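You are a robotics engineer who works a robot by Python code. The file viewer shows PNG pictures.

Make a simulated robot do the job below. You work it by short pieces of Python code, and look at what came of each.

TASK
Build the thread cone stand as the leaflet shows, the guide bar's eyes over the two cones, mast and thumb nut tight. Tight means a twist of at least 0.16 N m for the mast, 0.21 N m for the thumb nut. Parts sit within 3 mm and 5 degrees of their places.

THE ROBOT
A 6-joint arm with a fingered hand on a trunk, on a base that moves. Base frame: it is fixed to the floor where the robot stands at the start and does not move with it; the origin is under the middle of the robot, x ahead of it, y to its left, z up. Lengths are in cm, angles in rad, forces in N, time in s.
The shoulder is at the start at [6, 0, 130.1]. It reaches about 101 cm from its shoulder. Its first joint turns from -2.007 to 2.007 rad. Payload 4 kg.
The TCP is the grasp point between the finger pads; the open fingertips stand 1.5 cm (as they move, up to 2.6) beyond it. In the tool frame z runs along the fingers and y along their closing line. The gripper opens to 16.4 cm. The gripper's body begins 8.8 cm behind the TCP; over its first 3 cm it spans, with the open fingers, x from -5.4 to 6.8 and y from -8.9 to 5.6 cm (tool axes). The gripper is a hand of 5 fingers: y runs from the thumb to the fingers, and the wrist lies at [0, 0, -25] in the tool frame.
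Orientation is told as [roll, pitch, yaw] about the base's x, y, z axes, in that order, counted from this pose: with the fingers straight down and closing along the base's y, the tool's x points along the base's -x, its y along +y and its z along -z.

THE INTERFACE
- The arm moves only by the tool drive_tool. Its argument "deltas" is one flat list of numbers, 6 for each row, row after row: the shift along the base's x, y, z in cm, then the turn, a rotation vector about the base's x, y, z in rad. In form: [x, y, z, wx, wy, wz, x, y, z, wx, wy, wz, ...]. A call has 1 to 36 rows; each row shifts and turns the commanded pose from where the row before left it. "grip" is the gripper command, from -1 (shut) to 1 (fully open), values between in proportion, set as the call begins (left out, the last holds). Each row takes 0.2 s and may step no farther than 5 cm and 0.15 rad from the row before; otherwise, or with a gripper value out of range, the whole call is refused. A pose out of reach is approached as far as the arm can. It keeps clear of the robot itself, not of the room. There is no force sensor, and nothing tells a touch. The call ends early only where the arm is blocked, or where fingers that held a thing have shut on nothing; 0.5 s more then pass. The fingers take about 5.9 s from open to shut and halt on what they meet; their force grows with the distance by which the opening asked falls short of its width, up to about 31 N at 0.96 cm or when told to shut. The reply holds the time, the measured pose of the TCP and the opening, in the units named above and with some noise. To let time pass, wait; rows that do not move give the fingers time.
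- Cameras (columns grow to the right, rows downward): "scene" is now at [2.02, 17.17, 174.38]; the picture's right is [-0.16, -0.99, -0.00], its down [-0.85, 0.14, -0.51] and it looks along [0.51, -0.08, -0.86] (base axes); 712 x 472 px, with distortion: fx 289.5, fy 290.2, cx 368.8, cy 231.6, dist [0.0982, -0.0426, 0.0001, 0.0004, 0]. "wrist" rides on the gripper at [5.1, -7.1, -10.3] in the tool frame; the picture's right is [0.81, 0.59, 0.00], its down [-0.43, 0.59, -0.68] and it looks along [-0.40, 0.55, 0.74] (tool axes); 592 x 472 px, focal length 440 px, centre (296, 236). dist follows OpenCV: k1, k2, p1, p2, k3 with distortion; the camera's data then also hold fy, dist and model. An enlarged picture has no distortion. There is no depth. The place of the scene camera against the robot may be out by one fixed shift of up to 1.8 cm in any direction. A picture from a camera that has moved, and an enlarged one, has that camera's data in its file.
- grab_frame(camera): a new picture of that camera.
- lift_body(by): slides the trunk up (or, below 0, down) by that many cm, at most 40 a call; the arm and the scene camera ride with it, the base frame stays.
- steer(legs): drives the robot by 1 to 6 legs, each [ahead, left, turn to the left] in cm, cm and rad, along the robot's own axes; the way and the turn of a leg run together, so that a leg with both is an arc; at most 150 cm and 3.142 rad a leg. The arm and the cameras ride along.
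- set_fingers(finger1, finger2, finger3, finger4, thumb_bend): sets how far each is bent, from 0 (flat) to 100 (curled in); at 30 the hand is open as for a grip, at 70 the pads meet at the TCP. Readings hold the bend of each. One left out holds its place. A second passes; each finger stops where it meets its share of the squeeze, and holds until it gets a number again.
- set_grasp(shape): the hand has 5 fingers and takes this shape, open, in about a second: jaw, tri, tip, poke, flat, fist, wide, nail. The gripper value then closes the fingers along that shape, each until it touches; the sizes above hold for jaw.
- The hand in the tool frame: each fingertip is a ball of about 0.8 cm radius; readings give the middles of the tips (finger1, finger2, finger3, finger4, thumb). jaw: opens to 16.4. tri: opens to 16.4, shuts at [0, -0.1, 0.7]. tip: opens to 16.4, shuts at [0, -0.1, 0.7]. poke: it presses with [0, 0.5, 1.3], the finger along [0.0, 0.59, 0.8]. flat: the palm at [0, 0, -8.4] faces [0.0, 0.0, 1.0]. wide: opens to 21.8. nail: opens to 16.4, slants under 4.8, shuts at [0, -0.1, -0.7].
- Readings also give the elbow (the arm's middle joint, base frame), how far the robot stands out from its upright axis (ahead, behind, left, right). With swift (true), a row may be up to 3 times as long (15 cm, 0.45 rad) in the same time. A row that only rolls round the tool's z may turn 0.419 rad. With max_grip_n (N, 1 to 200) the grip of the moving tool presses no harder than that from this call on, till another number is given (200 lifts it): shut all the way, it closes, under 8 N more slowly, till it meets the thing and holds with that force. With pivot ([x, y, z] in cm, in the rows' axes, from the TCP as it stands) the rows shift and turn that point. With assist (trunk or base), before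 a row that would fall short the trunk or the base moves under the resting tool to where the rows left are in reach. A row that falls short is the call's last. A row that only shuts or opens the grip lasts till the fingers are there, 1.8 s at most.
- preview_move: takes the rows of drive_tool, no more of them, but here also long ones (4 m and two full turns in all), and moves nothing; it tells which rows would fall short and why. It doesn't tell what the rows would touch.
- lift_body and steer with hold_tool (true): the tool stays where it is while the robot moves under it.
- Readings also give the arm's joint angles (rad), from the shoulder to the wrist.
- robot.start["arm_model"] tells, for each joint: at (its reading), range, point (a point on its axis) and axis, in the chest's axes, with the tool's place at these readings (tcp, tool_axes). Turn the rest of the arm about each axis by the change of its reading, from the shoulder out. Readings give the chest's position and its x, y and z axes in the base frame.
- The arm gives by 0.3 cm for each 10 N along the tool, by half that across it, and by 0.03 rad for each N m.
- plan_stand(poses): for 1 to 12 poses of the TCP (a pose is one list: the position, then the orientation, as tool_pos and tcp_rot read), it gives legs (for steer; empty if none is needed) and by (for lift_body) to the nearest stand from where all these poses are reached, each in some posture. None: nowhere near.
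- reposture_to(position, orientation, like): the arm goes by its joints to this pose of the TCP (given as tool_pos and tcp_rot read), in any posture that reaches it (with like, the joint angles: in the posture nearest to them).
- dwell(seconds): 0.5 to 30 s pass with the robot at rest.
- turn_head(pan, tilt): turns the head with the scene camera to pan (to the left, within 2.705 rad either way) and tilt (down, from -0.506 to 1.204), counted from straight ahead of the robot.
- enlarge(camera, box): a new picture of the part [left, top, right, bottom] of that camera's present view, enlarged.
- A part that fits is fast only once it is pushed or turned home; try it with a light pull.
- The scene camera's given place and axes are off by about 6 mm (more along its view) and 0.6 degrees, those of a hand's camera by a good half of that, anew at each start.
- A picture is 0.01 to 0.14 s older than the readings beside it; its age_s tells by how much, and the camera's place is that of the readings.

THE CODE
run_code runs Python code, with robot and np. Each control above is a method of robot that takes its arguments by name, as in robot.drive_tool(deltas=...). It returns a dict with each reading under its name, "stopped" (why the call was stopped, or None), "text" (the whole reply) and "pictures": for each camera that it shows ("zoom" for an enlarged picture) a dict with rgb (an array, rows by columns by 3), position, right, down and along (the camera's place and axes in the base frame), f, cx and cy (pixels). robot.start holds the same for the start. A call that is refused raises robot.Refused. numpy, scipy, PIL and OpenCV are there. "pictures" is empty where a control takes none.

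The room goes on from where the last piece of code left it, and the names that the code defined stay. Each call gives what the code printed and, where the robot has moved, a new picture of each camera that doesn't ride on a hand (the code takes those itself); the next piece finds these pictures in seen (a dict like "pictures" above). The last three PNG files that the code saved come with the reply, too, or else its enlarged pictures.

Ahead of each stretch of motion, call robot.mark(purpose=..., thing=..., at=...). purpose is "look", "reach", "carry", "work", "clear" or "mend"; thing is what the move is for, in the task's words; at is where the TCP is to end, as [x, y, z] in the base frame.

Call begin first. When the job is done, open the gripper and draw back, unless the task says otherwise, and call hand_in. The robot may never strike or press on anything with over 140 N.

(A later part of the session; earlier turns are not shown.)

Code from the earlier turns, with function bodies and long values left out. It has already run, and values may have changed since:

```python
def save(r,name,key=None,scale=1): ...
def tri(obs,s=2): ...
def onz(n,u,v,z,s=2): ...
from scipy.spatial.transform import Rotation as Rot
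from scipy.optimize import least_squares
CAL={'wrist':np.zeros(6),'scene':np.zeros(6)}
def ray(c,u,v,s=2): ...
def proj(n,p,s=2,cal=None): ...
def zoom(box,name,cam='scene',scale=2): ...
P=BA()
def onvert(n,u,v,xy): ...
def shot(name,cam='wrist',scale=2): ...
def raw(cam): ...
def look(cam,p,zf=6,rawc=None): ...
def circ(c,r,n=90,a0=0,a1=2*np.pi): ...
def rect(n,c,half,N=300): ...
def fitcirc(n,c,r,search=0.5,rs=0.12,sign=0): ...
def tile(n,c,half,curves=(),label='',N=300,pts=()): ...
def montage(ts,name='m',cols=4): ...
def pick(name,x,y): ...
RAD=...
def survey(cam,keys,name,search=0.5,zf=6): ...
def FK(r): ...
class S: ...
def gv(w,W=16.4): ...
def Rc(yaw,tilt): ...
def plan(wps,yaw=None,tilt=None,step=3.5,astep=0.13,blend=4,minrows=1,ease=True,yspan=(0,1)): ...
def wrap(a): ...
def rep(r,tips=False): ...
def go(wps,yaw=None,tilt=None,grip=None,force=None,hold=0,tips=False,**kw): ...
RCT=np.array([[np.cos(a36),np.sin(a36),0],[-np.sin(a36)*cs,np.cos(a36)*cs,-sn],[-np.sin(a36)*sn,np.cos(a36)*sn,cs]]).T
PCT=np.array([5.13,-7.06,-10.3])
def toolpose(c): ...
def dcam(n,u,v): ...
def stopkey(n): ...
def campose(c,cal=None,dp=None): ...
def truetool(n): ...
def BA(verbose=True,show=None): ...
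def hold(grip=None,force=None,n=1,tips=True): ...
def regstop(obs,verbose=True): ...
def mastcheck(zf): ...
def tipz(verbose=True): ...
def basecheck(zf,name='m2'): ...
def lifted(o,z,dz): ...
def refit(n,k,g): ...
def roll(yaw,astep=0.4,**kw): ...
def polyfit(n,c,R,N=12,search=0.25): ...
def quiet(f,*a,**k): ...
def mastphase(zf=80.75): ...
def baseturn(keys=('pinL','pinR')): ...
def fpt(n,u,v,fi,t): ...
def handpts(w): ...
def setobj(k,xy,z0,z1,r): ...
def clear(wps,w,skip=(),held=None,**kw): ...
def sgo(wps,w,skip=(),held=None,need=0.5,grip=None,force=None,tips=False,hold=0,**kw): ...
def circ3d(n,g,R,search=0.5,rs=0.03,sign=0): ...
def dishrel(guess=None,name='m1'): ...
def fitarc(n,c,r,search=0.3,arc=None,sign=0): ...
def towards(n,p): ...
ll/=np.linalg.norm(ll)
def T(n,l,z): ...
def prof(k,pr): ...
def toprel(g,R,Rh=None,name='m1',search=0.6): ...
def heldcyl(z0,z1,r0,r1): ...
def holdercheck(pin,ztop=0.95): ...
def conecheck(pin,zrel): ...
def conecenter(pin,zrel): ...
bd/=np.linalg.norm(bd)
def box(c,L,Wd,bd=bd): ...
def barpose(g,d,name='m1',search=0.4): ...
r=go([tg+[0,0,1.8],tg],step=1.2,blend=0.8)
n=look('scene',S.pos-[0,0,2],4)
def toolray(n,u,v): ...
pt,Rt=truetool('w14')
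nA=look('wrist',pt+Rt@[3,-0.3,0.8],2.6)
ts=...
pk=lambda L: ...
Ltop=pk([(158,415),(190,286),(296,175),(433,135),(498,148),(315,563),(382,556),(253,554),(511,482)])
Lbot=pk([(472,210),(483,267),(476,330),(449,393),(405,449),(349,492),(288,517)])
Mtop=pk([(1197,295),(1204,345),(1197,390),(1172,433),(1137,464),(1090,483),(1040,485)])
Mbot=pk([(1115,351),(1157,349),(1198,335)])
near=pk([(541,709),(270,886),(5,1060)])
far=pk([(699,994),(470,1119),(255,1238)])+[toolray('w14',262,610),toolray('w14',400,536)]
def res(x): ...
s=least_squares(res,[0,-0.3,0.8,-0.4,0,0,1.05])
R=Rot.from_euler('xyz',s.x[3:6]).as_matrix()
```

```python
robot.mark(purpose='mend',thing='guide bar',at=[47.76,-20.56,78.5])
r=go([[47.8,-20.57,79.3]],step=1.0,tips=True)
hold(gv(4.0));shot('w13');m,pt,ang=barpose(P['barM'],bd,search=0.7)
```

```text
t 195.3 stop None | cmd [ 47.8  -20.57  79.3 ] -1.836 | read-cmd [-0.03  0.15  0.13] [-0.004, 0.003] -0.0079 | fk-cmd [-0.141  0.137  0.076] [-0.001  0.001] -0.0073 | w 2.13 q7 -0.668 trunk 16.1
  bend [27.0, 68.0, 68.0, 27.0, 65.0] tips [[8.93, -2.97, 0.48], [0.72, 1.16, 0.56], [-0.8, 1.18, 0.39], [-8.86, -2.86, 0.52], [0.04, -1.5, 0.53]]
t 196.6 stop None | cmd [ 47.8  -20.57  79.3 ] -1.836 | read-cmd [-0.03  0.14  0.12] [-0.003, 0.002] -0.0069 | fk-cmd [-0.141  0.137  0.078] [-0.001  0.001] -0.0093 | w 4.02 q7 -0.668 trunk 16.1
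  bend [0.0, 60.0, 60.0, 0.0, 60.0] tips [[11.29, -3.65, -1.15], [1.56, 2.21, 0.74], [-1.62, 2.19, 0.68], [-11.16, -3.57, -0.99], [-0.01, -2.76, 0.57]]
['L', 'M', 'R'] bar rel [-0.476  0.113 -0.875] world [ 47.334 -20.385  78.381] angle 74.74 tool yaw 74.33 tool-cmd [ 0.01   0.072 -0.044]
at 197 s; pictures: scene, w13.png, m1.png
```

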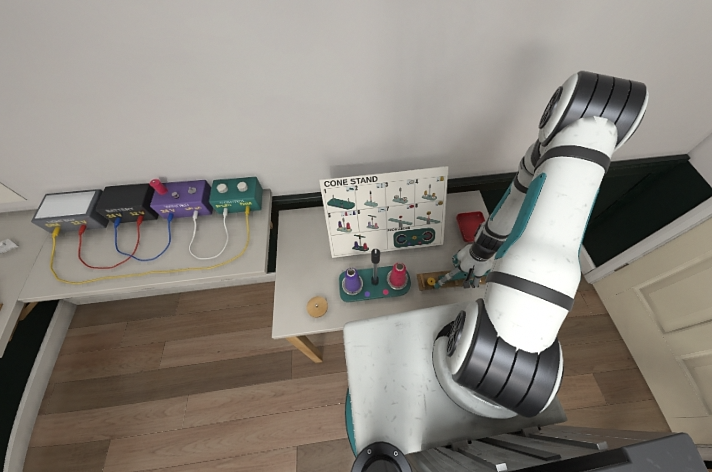

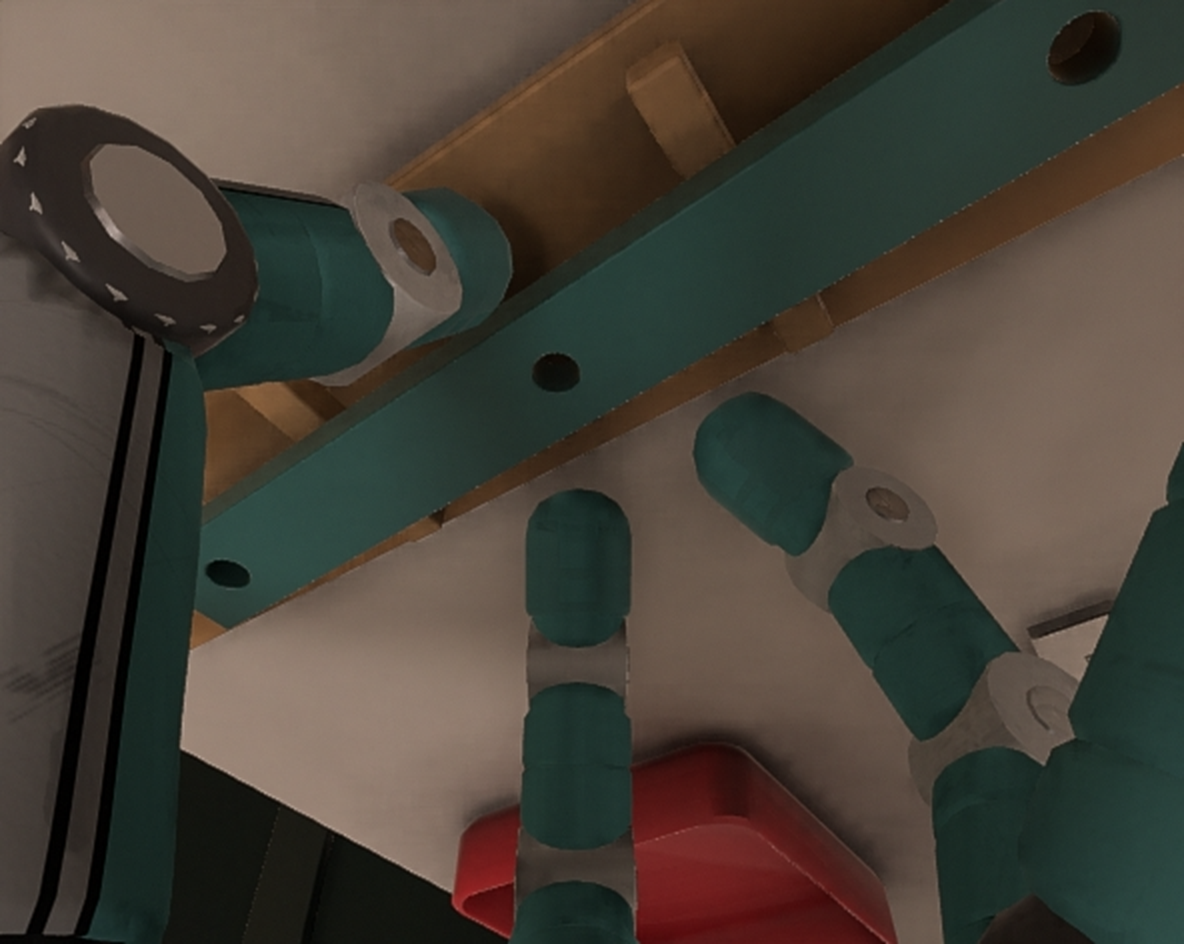

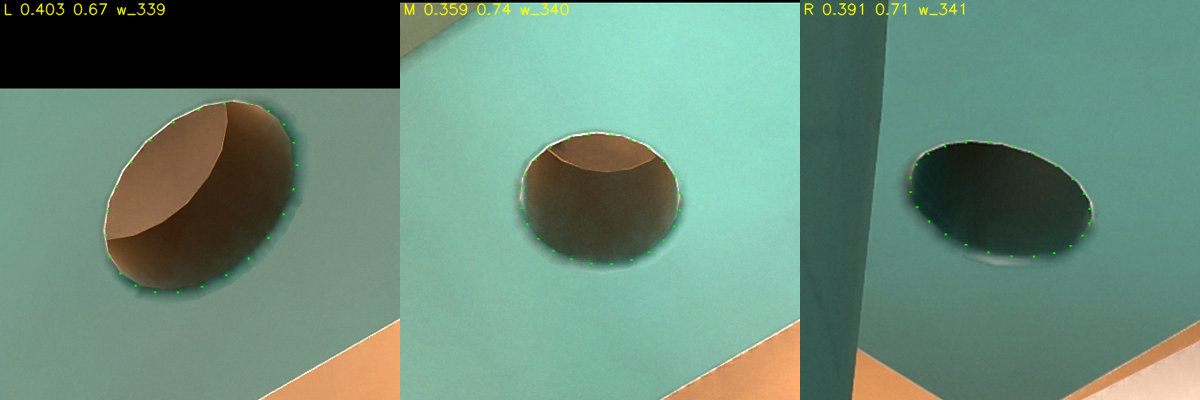

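```python
robot.mark(purpose='reach',thing='guide bar',at=[47.55,-20.52,78.42])
r=go([[47.55,-20.52,78.42]],step=0.5);m,pt,ang=barpose(m,bd)
hold(-1,force=4,n=4);m,pt,ang=barpose(m,bd);rel0=m-pt
robot.mark(purpose='carry',thing='guide bar',at=[58.3,8.95,102.1])
r=go([S.pos+[0,0,2]],step=0.8,tips=True);shot('w13');pt,_=truetool(raw('wrist'));m,pt,ang=barpose(pt+rel0,bd)
```

```text
t 197.6 stop None | cmd [ 47.55 -20.52  78.42] -1.836 | read-cmd [-0.11  0.19 -0.01] [-0.004, 0.0] -0.0069 | fk-cmd [-0.21   0.344 -0.054] [-0.004  0.001] -0.0093 | w 4.02 q7 -0.646 trunk 16.1
['L', 'M', 'R'] bar rel [-0.189 -0.074  0.146] world [ 47.267 -20.256  78.458] angle 74.86 tool yaw 74.41 tool-cmd [-0.093  0.339 -0.108]
t 199.6 stop None | cmd [ 47.55 -20.52  78.42] -1.836 | read-cmd [-0.11  0.19 -0.02] [-0.004, 0.0] -0.0069 | fk-cmd [-0.169  0.305 -0.055] [-0.002 -0.   ] -0.0073 | w 2.29 q7 -0.648 trunk 16.1
  bend [18.0, 66.0, 65.0, 18.0, 64.0] tips [[9.95, -3.21, -0.16], [0.94, 1.4, 0.69], [-0.96, 1.37, 0.63], [-10.02, -3.18, 0.03], [0.01, -2.04, 0.56]]
['L', 'M'] bar rel [-0.482 -0.034  0.171] world [ 46.976 -20.217  78.464] angle 75.3 tool yaw 74.41 tool-cmd [-0.093  0.337 -0.127]
t 200.7 stop None | cmd [ 47.55 -20.52  80.42] -1.836 | read-cmd [ 0.1   0.23 -0.01] [-0.003, 0.002] -0.0069 | fk-cmd [0.038 0.131 0.024] [0. 0.] -0.0053 | w 2.24 q7 -0.646 trunk 16.1
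  bend [19.0, 65.0, 65.0, 20.0, 64.0] tips [[9.82, -3.15, 0.07], [0.94, 1.4, 0.69], [-0.96, 1.37, 0.63], [-9.83, -3.06, 0.03], [0.01, -2.04, 0.56]]
['L', 'M'] bar rel [-0.487 -0.02   0.158] world [ 47.081 -20.327  80.528] angle 75.55 tool yaw 74.33 tool-cmd [ 0.018  0.214 -0.051]
at 201 s; pictures: scene, w13.png, m1.png
```

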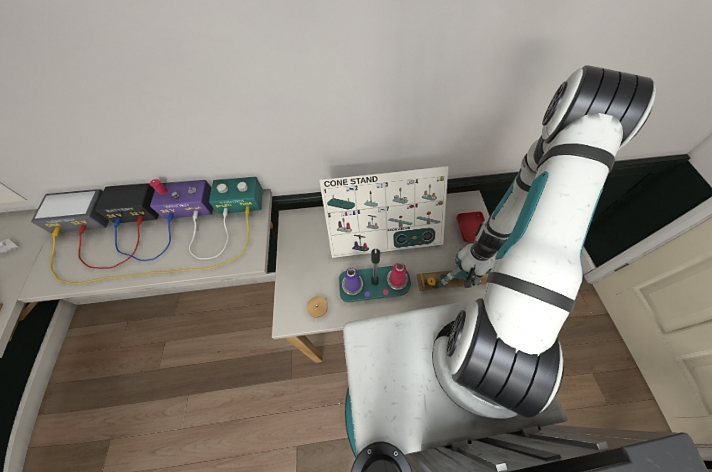

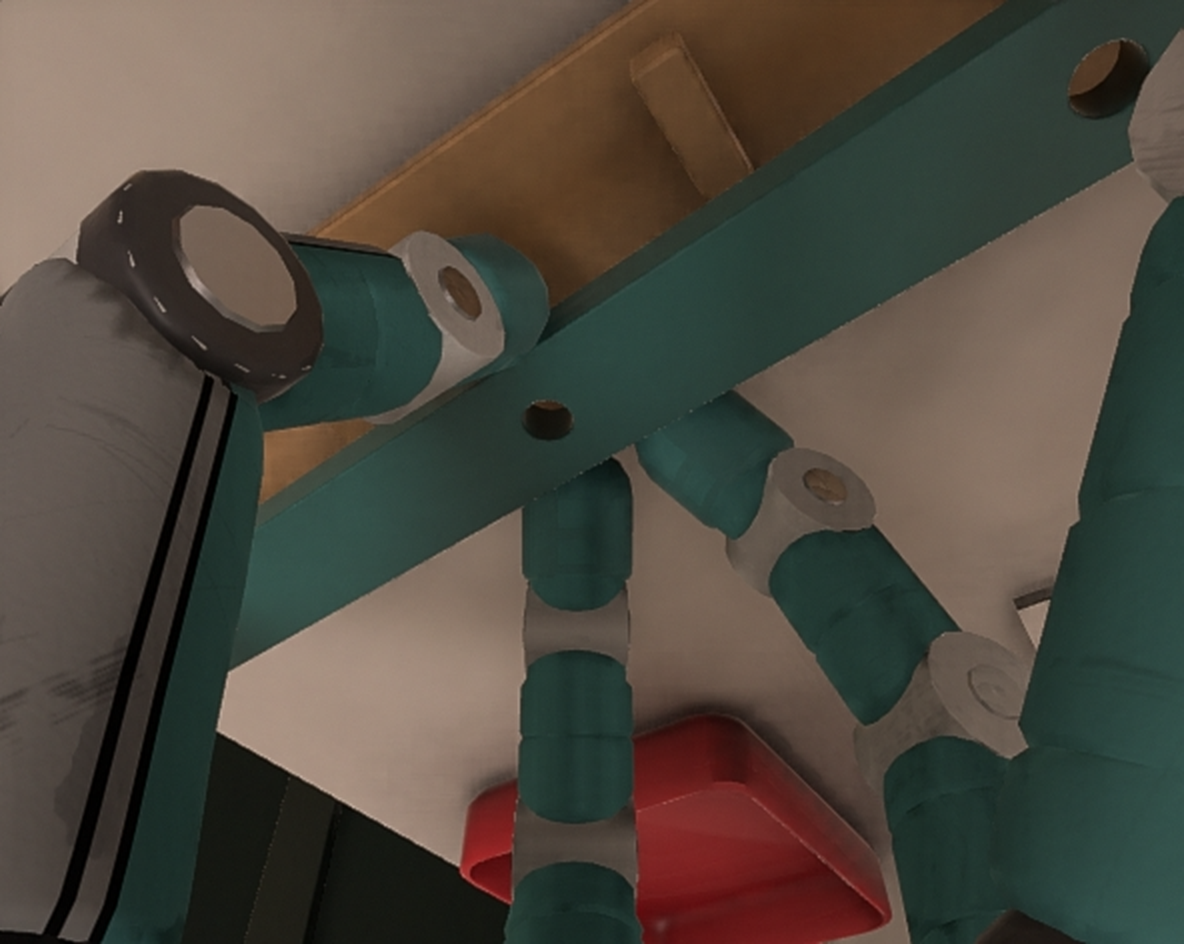

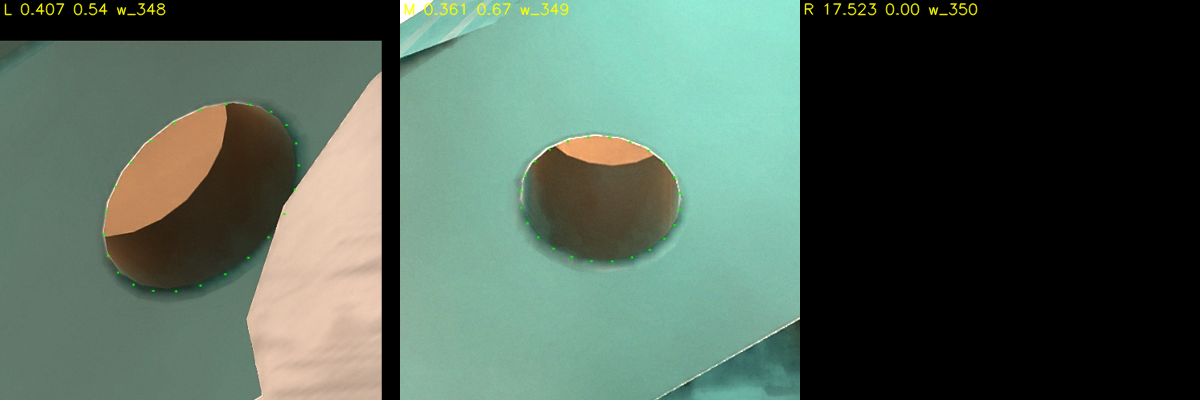

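```python
tg=np.array([58.45,8.95,106.2])
r=go([S.pos+[0,0,13],[55,-3,107.5],tg+[0,0,1.5],tg],yaw=S.yaw+np.radians(72.48-75.4),blend=[8,8,2],step=3.0,tips=True)
shot('w13');pt,_=truetool('w13');m,pt,ang=barpose(pt+rel0,ll)
P['knob']=np.array([*P['stud'][:2],100.83])
def knobfit(side=0.4,half=1.4,search=0.6):
    n=look('wrist',P['knob'],3.0);ck=fitarc(n,P['knob'],1.28,search,(towards(n,P['knob'])+side,half));print('knob',ck)
    montage([tile(n,ck,2.2,[circ(ck,1.28,36),circ(ck,0.3,16),circ(ck+[0,0,1.95],0.2,16),circ(ck-[0,0,5],1.28,36)],N=700)],'m2');return ck,n
ck,n=knobfit();print('hole-knob',m-ck)
```

```text
t 205.6 stop None | cmd [ 58.45   8.95 106.2 ] -1.887 | read-cmd [ 0.08  0.02 -0.21] [-0.004, 0.005] -0.0029 | fk-cmd [ 0.001  0.1   -0.221] [-0.003  0.005] -0.0044 | w 2.24 q7 0.363 trunk 16.1
  bend [19.0, 65.0, 65.0, 20.0, 64.0] tips [[9.82, -3.15, 0.07], [1.14, 1.4, 0.77], [-0.96, 1.37, 0.63], [-9.83, -3.06, 0.03], [0.01, -2.04, 0.56]]
Traceback (most recent call last):
  File "code80", line 3, in <module>
    shot('w13');pt,_=truetool('w13');m,pt,ang=barpose(pt+rel0,ll)
                                              ~~~~~~~^^^^^^^^^^^^
  File "code73", line 8, in barpose
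    montage(ts,name);ks=list(q);(a,sa),(b,sb)=q[ks[0]],q[ks[-1]];k=(sa-sb)/np.linalg.norm(a-b)
                                                ~~^^^
IndexError: list index out of range
at 206 s; pictures: scene, w13.png, m1.png
```

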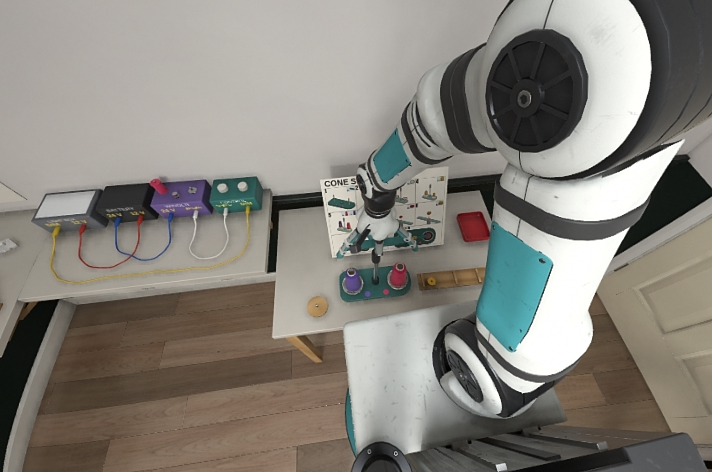

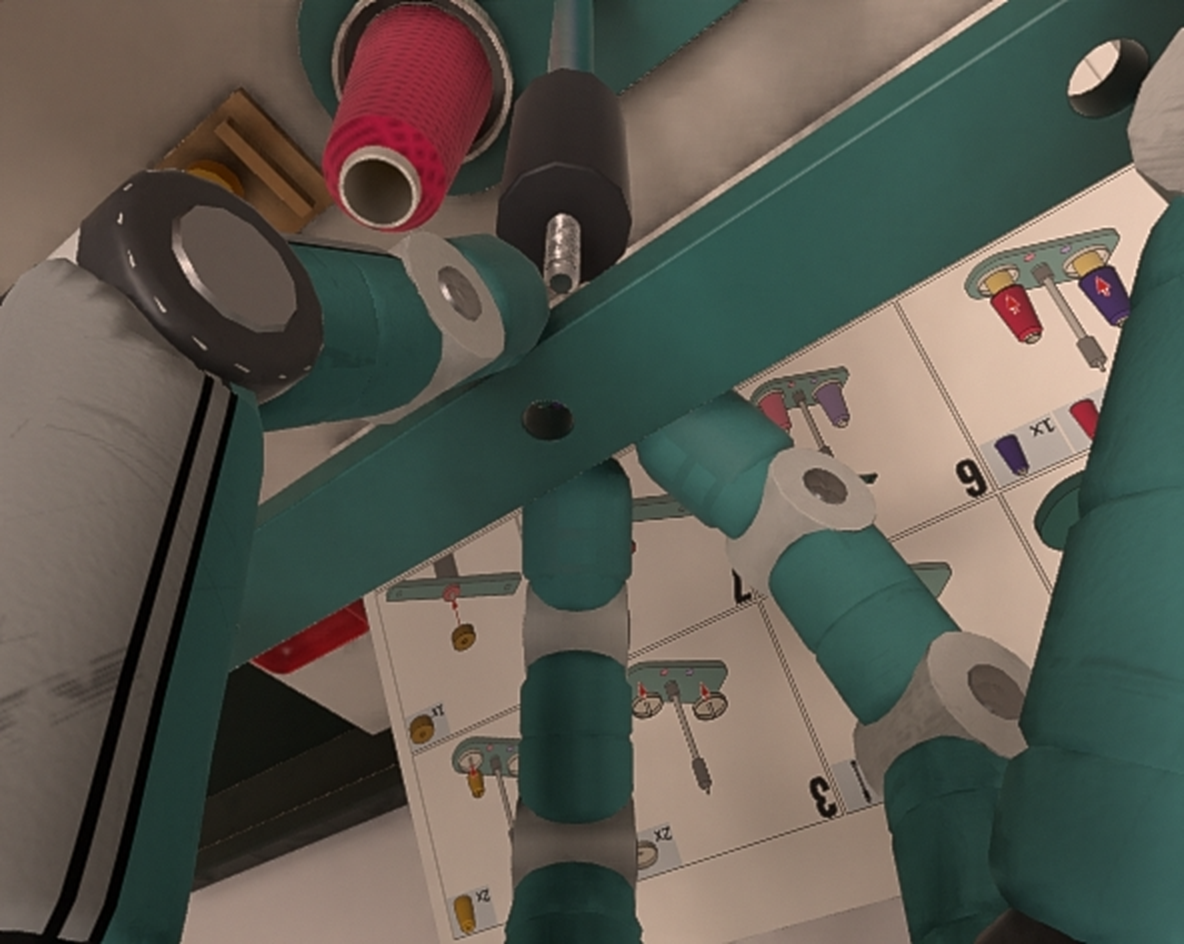

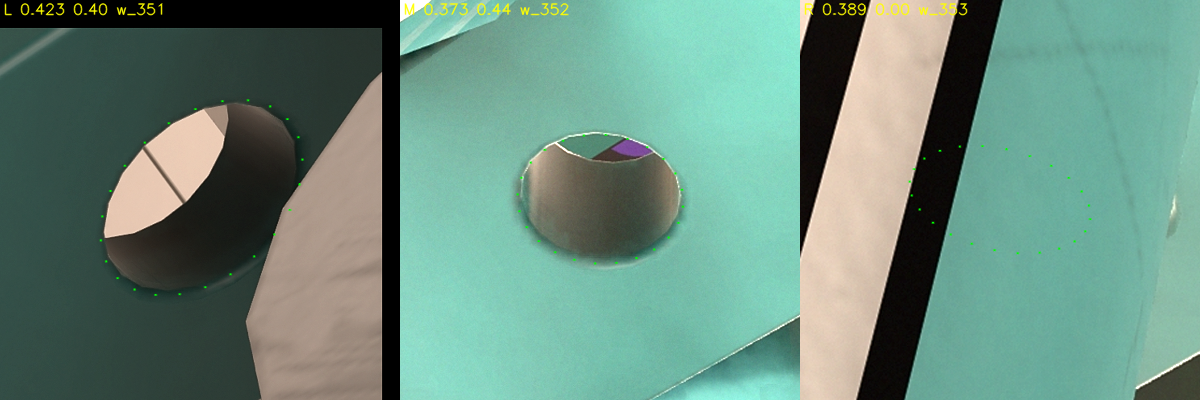

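```python
_,Rt0=truetool('w_349');HT=np.array([-0.487,-0.02,0.158])@Rt0
P['knob']=np.array([*P['stud'][:2],100.83])
pt,Rt=truetool('w13');m=pt+Rt@HT;print('hole',m,'tool-cmd',pt-S.pos)
n=look('wrist',P['knob']+[0,0,.5],4);ck,R,ph,k=polyfit(n,P['knob'],1.3,search=0.5);print('knob',ck,R,k)
ct,rt,q=fitcirc(n,ck+[0,0,1.95],0.2,0.2,0.1);print('tip',ct,rt,q,'on axis',onvert(n,*proj(n,ct),ck))
n2=look('wrist',P['pinkF'],6);cp,rp,q=fitcirc(n2,P['pinkF'],1.11,0.5,0.03);print('pink',cp-P['pinkF'],rp,q)
cb=fitarc('w13',ck-[0,0,5],1.28,0.3,(towards(n,ck),1.3));print('knob bottom',cb)
ns=look('scene',m,6);cv=[circ(m+s*ll,0.4,16) for s in(-7.826,0,7.826)]+[circ(P['knob'],1.28,30),circ(P['knob']+[0,0,1.95],.2,10),box(m,18.2,2.17,ll)]
montage([tile(n,ck+[0,0,.5],1.8,[circ(ck,R,36),circ(ck,0.3,16),circ(ct,0.2,16)],N=750),tile(ns,m,10,cv,N=750)],'m2')
```

```text
hole [ 57.993   8.994 106.198] tool-cmd [ 0.031  0.041 -0.159]
knob [ 57.902   9.33  100.83 ] 1.2934087218489247 115
tip [ 57.939   9.266 102.78 ] 0.1995665057522611 1.0 on axis [ 57.9     9.329 102.907]
pink [-0.111  0.153  0.   ] 1.1147988496156187 1.0
knob bottom [57.898  9.277 95.83 ]
at 206 s; pictures: m2.png
```

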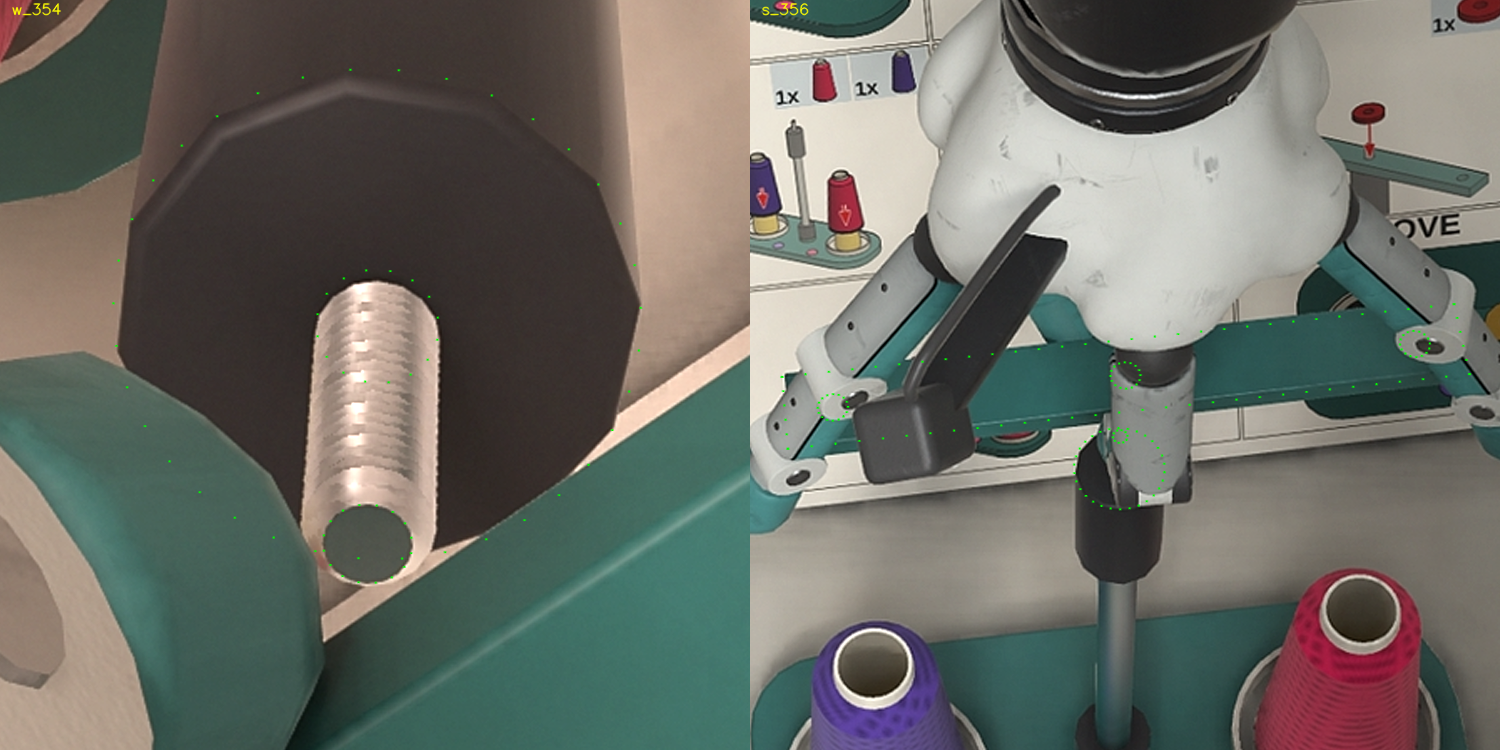

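```python
P['knob'][2]=100.78
cr0=fitarc(n,[57.93,9.27,100.78],0.3,0.2,(towards(n,ck),1.5),sign=-1);print('root ref',cr0-ct,'bottom ref',cb-ct)
def studfit(name='m2',search=0.5):
    rc=raw('wrist');n=look('wrist',P['knob']-[0,0,1.5],2.8,rc);n1=look('wrist',P['knob'],6,rc)
    cb=fitarc(n,P['knob']-[0,0,4.95],1.28,search,(towards(n,P['knob']),1.3))
    cr=fitarc(n1,[*cb[:2],100.78],0.3,0.2,(towards(n,P['knob']),1.5),sign=-1)
    pt,Rt=truetool(rc);print('root',cr,'knob bottom',cb,'tool',pt,'tool-cmd',pt-S.pos)
    montage([tile(n,cr-[0,0,1.5],3,[circ(cr,1.3,36),circ(cr,0.3,16),circ(cb,1.28,36)],N=600),tile(n1,cr,1.2,[circ(cr,0.3,16)],N=600)],name);return cr,cb,pt,Rt
tg=S.pos+[-0.06,0.28,-2.25]
r=go([tg+[0,0,1],tg],step=0.9,blend=0.5);shot('w13');cr,cb,pt,Rt=studfit();print('hole-root',pt+Rt@HT-cr)
```

```text
root ref [ 0.008 -0.008 -2.   ] bottom ref [-0.041  0.011 -6.95 ]
t 206.8 stop None | cmd [ 58.39   9.23 103.95] -1.887 | read-cmd [ 0.07  0.15 -0.03] [0.003, 0.003] -0.0029 | fk-cmd [ 0.081  0.167 -0.156] [0.005 0.002] -0.004 | w 2.24 q7 0.386 trunk 16.1
root [ 57.95    9.309 100.78 ] knob bottom [57.919  9.345 95.83 ] tool [ 58.476   9.399 103.796] tool-cmd [ 0.086  0.169 -0.154]
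hole-root [0.037 0.094 3.17 ]
at 207 s; pictures: scene, w13.png, m2.png
```

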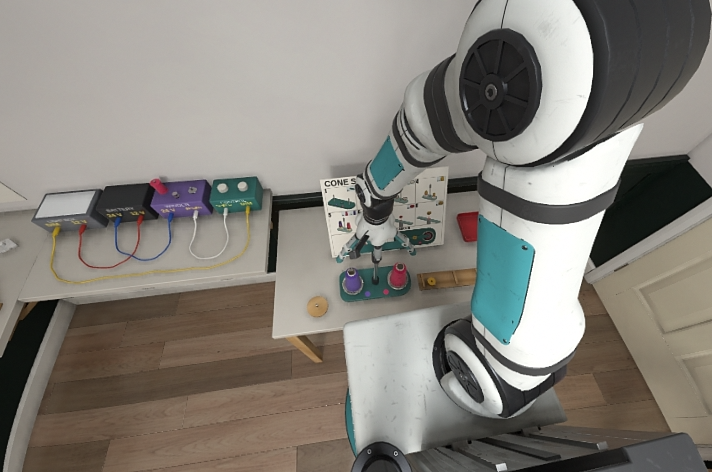

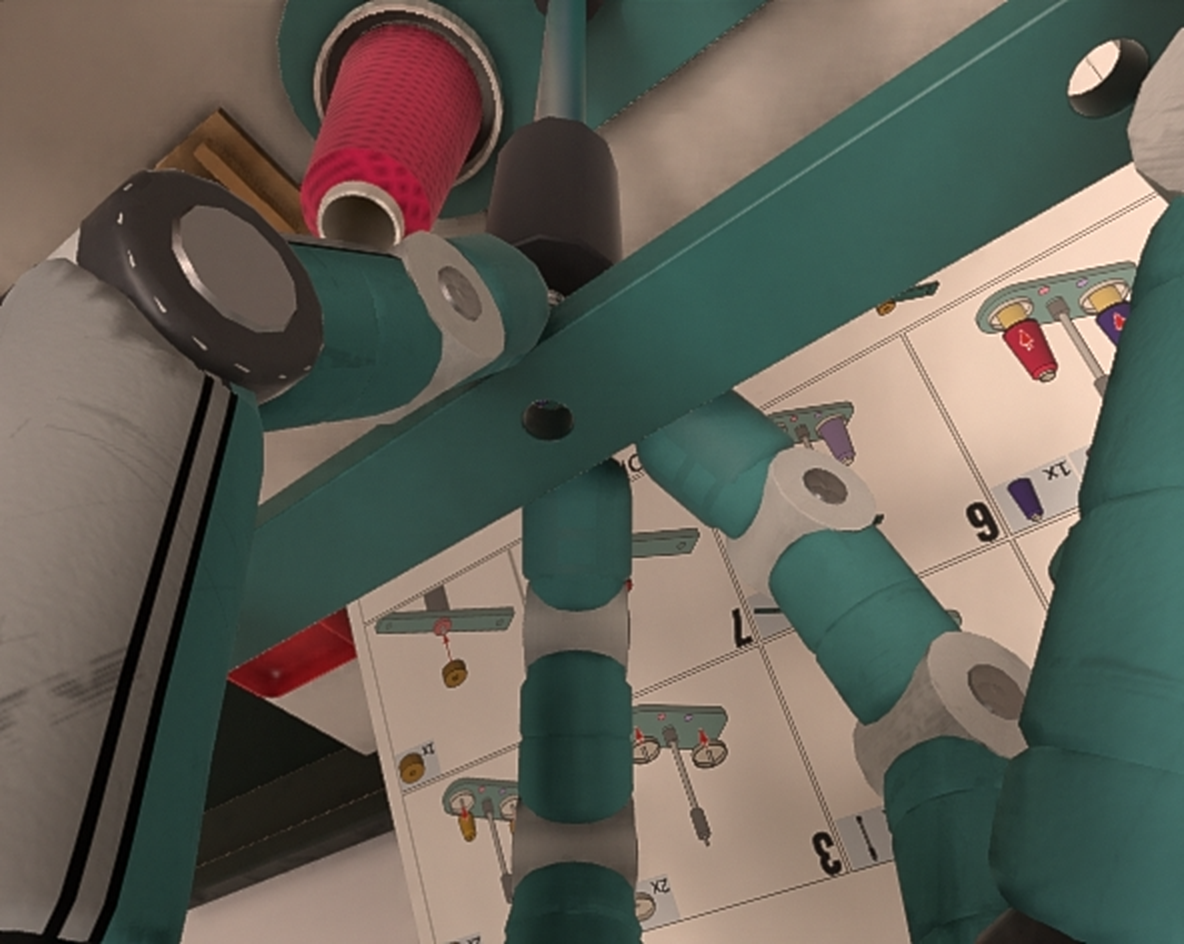

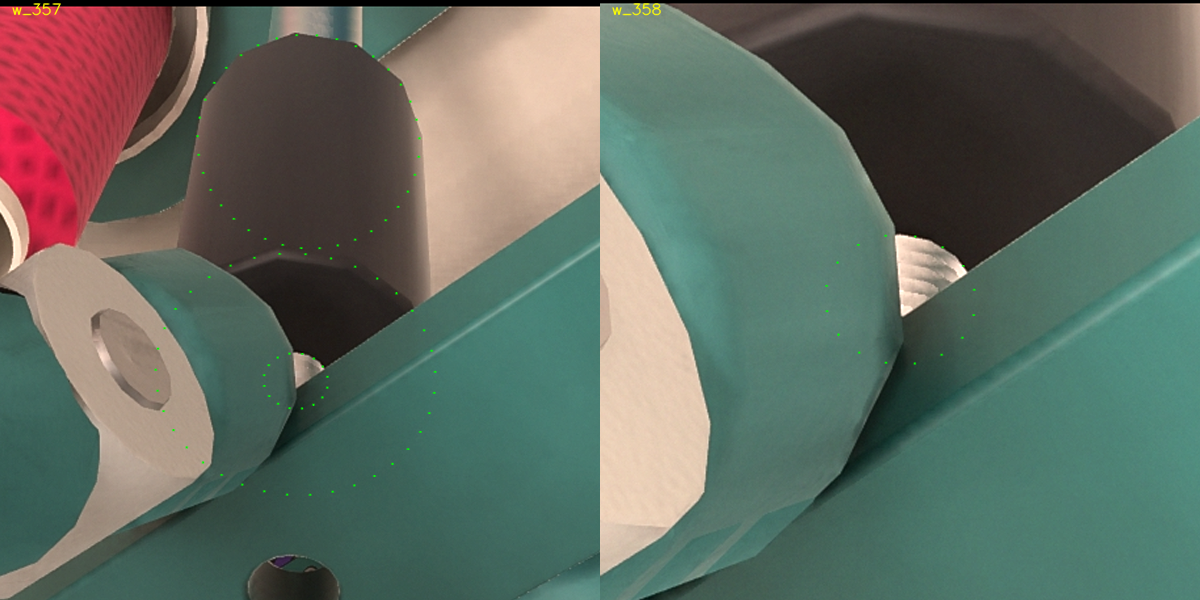

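```python
tg=S.pos+[-0.03,-0.07,-0.85]
r=go([tg+[0,0,0.7],tg],step=0.35,blend=0.1,tips=True);shot('w13');cr,cb,pt,Rt=studfit();m=pt+Rt@HT;print('hole-knob bottom',m-cb+[-0.041,0.011,0])
n=look('wrist',m,6);montage([tile(n,m,0.9,[circ(m,.365,20)],N=500)],'m2')
```

```text
t 207.9 stop None | cmd [ 58.36   9.16 103.1 ] -1.887 | read-cmd [0.07 0.15 0.07] [0.003, 0.003] -0.0029 | fk-cmd [-0.072  0.208 -0.082] [0.003 0.002] -0.0029 | w 2.16 q7 0.382 trunk 16.1
  bend [19.0, 65.0, 65.0, 20.0, 64.0] tips [[9.82, -3.15, 0.07], [1.14, 1.4, 0.77], [-1.06, 1.47, 0.67], [-9.83, -3.06, 0.03], [0.01, -2.04, 0.56]]
root [ 57.905   9.579 100.78 ] knob bottom [57.905  9.384 95.83 ] tool [ 58.324   9.314 103.012] tool-cmd [-0.036  0.154 -0.088]
hole-knob bottom [-0.11  -0.055  7.336]
at 208 s; pictures: scene, w13.png, m2.png
```

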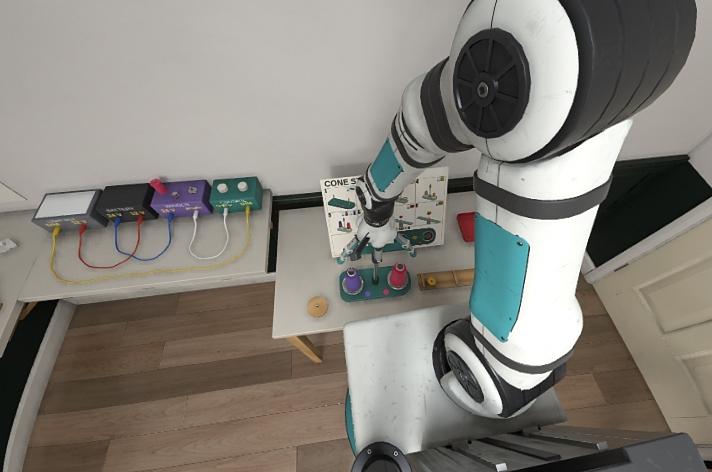

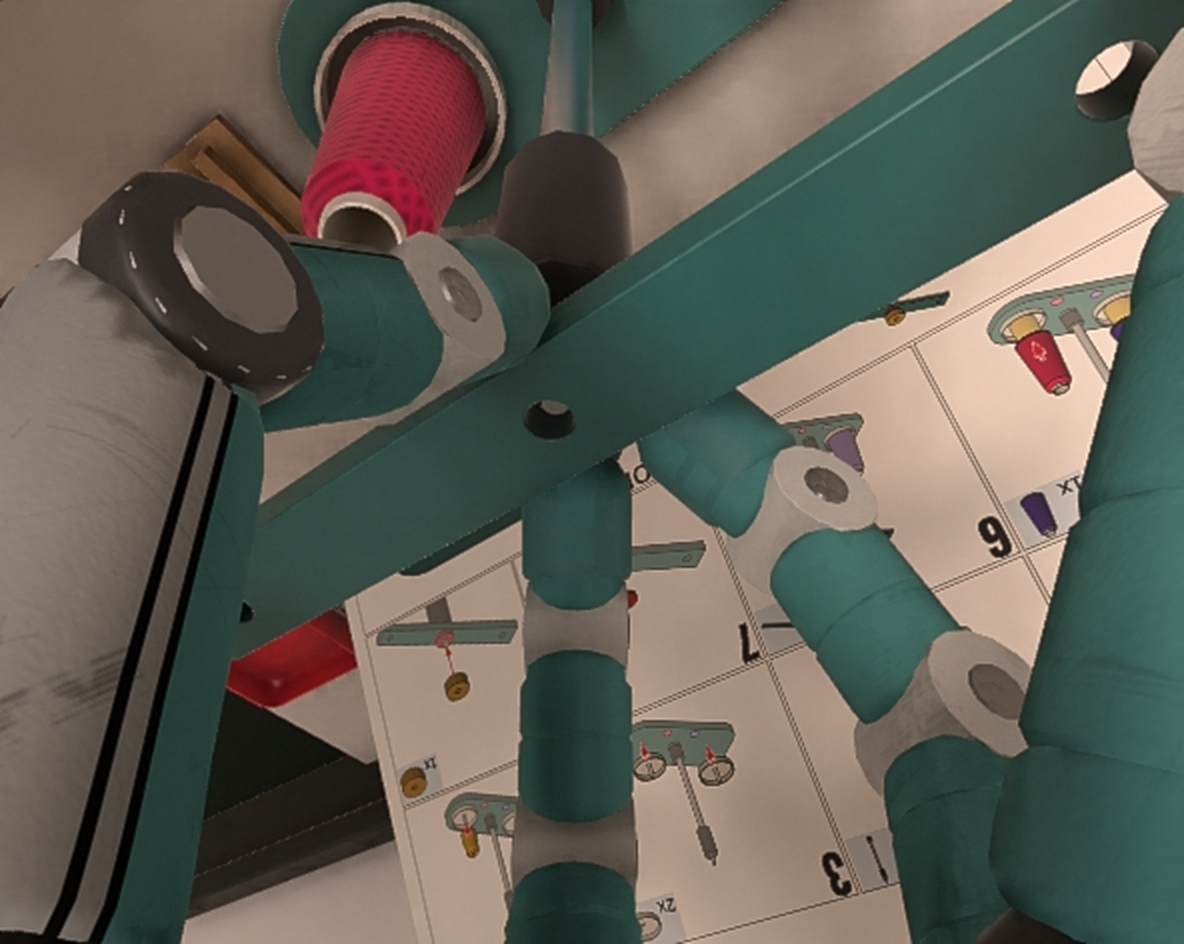

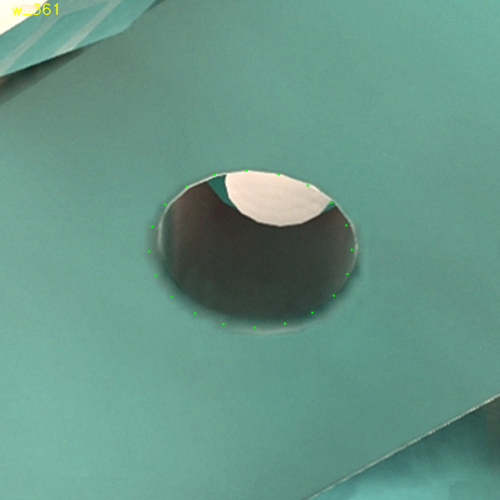

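```python
tg=S.pos+[0.08,0.05,-0.9]
r=go([tg+[0,0,0.7],tg],step=0.35,blend=0.1,tips=True)
pt,Rt=truetool(raw('wrist'));m=pt+Rt@HT;n=look('wrist',m,5);t1=tile(n,m,1.2,[circ(m,.365,20)],N=500)
robot.mark(purpose='clear',thing='guide bar',at=[58.4,9.2,107])
hold(gv(3.7));shot('w13')
P['barF']=np.array([*P['stud'][:2],101.58])
try: m,pt,ang=barpose(P['barF'],ll,search=0.6)
except Exception as e: print(e)
montage([t1],'m2')
```

```text
t 209.1 stop None | cmd [ 58.44   9.21 102.2 ] -1.887 | read-cmd [-0.02  0.   -0.07] [0.001, 0.003] -0.0029 | fk-cmd [ 0.019  0.165 -0.108] [0.003 0.002] -0.0029 | w 2.16 q7 0.382 trunk 16.1
  bend [19.0, 65.0, 65.0, 20.0, 64.0] tips [[9.82, -3.15, 0.07], [1.14, 1.4, 0.77], [-1.06, 1.47, 0.67], [-9.83, -3.06, 0.03], [0.01, -2.04, 0.56]]
t 210.8 stop None | cmd [ 58.44   9.21 102.2 ] -1.887 | read-cmd [-0.03  0.03 -0.03] [0.003, 0.003] -0.0029 | fk-cmd [ 0.014  0.165 -0.059] [0.004 0.002] -0.0029 | w 3.55 q7 0.382 trunk 16.1
  bend [0.0, 61.0, 61.0, 0.0, 61.0] tips [[11.26, -3.62, -1.03], [1.61, 2.23, 0.66], [-1.61, 2.2, 0.68], [-11.24, -3.66, -0.99], [-0.06, -2.73, 0.73]]
['L', 'R'] bar rel [-0.443  0.065 -0.58 ] world [ 57.971   9.351 101.645] angle 75.12 tool yaw 71.62 tool-cmd [-0.025  0.076  0.026]
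at 211 s; pictures: scene, w13.png, m1.png, m2.png
```

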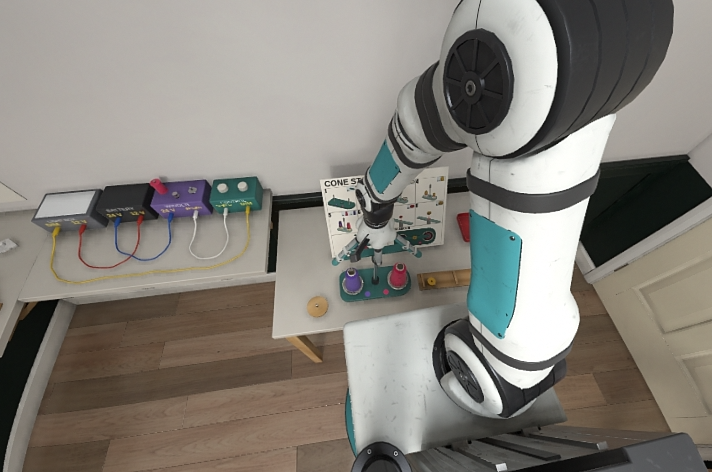

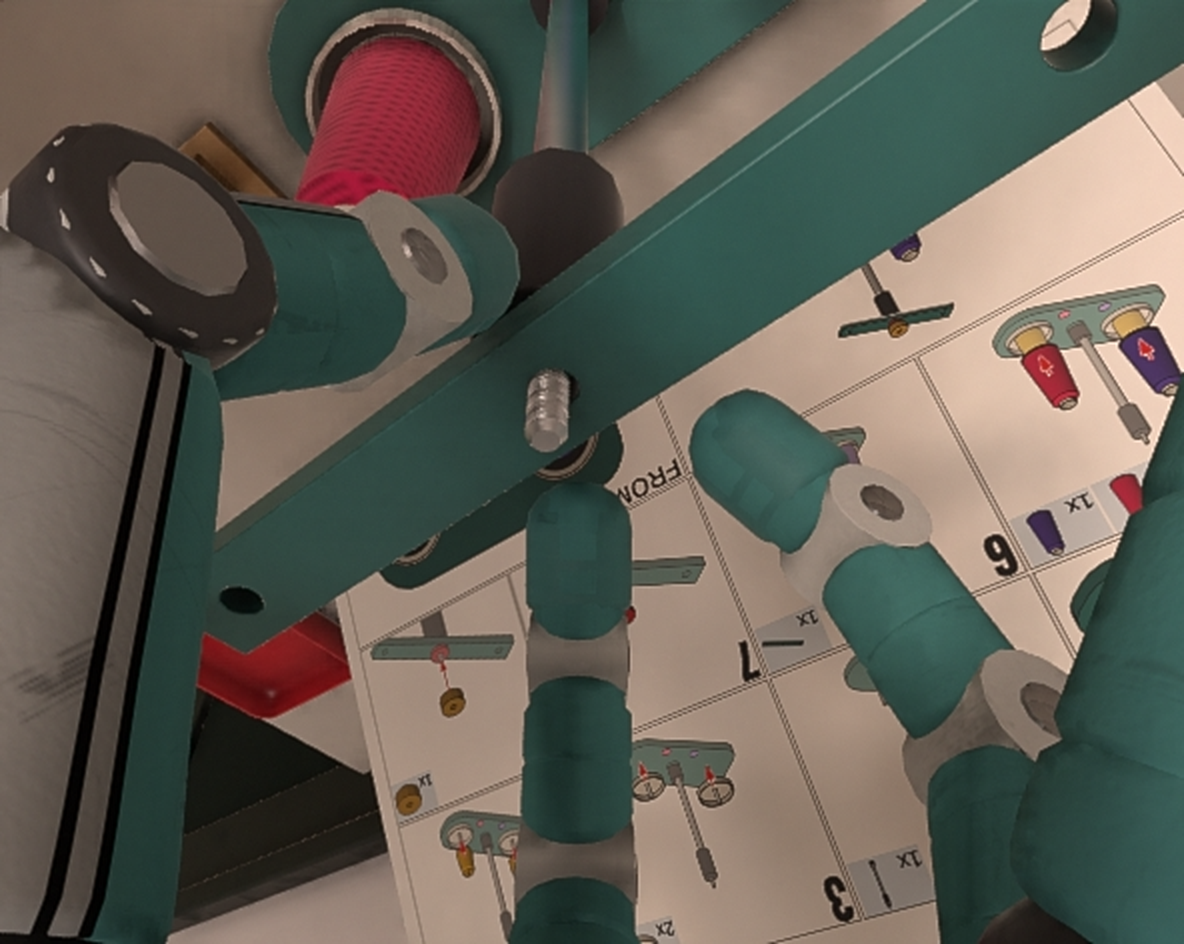

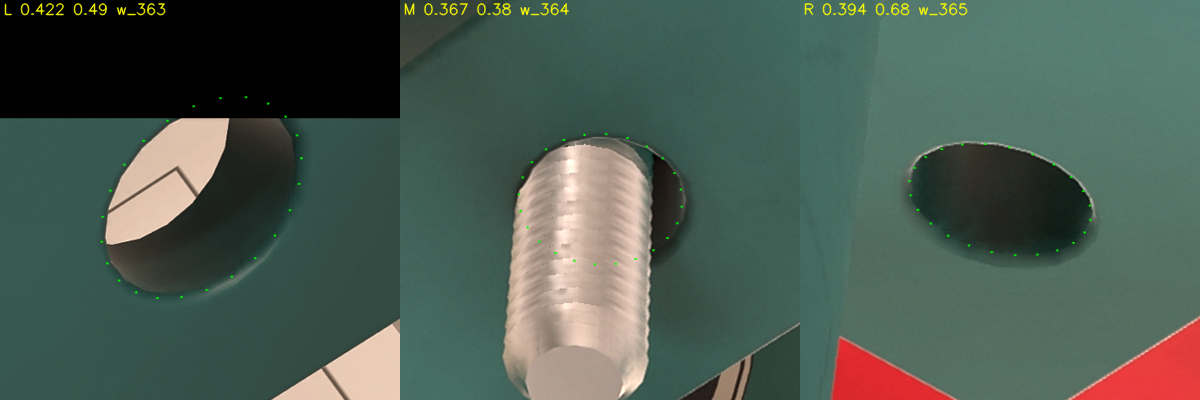

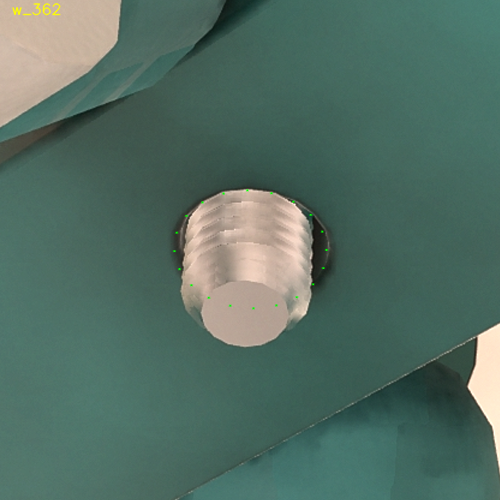

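```python
r=go([[58.44,9.21,107.5],[57.5,4,107.5]],blend=2.5,step=3)
robot.mark(purpose='reach',thing='red washer',at=[43.05,-31.2,77.2])
r=robot.set_grasp(shape='nail');rep(r,True)
g=np.array([43.1,-31.2,0])
r=go([[52,-16,102],g+[0,0,88],g+[0,0,79.8]],yaw=-1.1,grip=gv(3.3),blend=[12,6],step=3.0,tips=True)
shot('w13');c,pt,n=toprel(P['washer'],1.1)
def barscene(name='m2'):
    P['eyeL']=P['barF']+7.826*ll;P['eyeR']=P['barF']-7.826*ll;RAD.update(eyeL=0.4,eyeR=0.4)
    s=survey('scene',['eyeL','eyeR','dotP','dotR'],name,search=0.8);a=onz(*s['eyeL'],101.58);b=onz(*s['eyeR'],101.58)
    t=np.degrees(np.arctan2(*(a-b)[1::-1]))-72.48;print('bar off deg',round(t,2),'centre',(a+b)/2-P['barF'],'len',np.linalg.norm(a-b));return t
barscene()
```

```text
t 212.4 stop None | cmd [ 57.5   4.  107.5] -1.887 | read-cmd [0.07 0.08 0.01] [0.003, 0.004] -0.0029 | fk-cmd [ 0.064  0.121 -0.015] [0.006 0.004] -0.0033 | w 3.55 q7 0.227 trunk 16.1
t 213.3 stop None | cmd [ 57.5   4.  107.5] -1.887 | read-cmd [0.09 0.11 0.01] [0.003, 0.003] -0.0029 | fk-cmd [ 0.067  0.172 -0.015] [0.006 0.003] -0.0046 | w 15.41 q7 0.232 trunk 16.1
  bend [0.0, 31.0, 31.0, 0.0, 32.0] tips [[11.31, -3.65, -1.11], [5.26, 7.04, 0.71], [-5.27, 7.13, 0.76], [-11.4, -3.72, -1.09], [0.09, -8.96, 0.72]]
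t 218.2 stop None | cmd [ 43.1 -31.2  79.8] -1.1 | read-cmd [0.15 0.33 0.16] [-0.004, 0.005] -0.004 | fk-cmd [0.009 0.292 0.111] [-0.004  0.003] -0.0048 | w 3.25 q7 -1.532 trunk 16.1
  bend [0.0, 67.0, 68.0, 0.0, 56.0] tips [[11.31, -3.65, -1.11], [1.43, 2.01, -0.68], [-1.45, 2.0, -0.66], [-11.07, -3.54, -0.89], [-0.03, -2.53, -0.73]]
top rel [-0.047 -0.049 -2.669] r 1.104 0.83 world [ 43.039 -30.857  77.224] tool-cmd [-0.014  0.391  0.093] axis [-0.005 -0.   ]
eyeL s_367 [-0.605  0.192  0.   ] 0.394 0.4
eyeR s_368 [ 0.433 -0.135  0.   ] 0.41 0.97
dotP s_369 [ 0.023 -0.037  0.   ] 0.911 1.0
dotR s_370 [ 0.024 -0.022  0.   ] 0.915 1.0
bar off deg 3.98 centre [-0.086  0.029  0.   ] len 15.689074925891651
at 218 s; pictures: scene, w13.png, m1.png, m2.png
```

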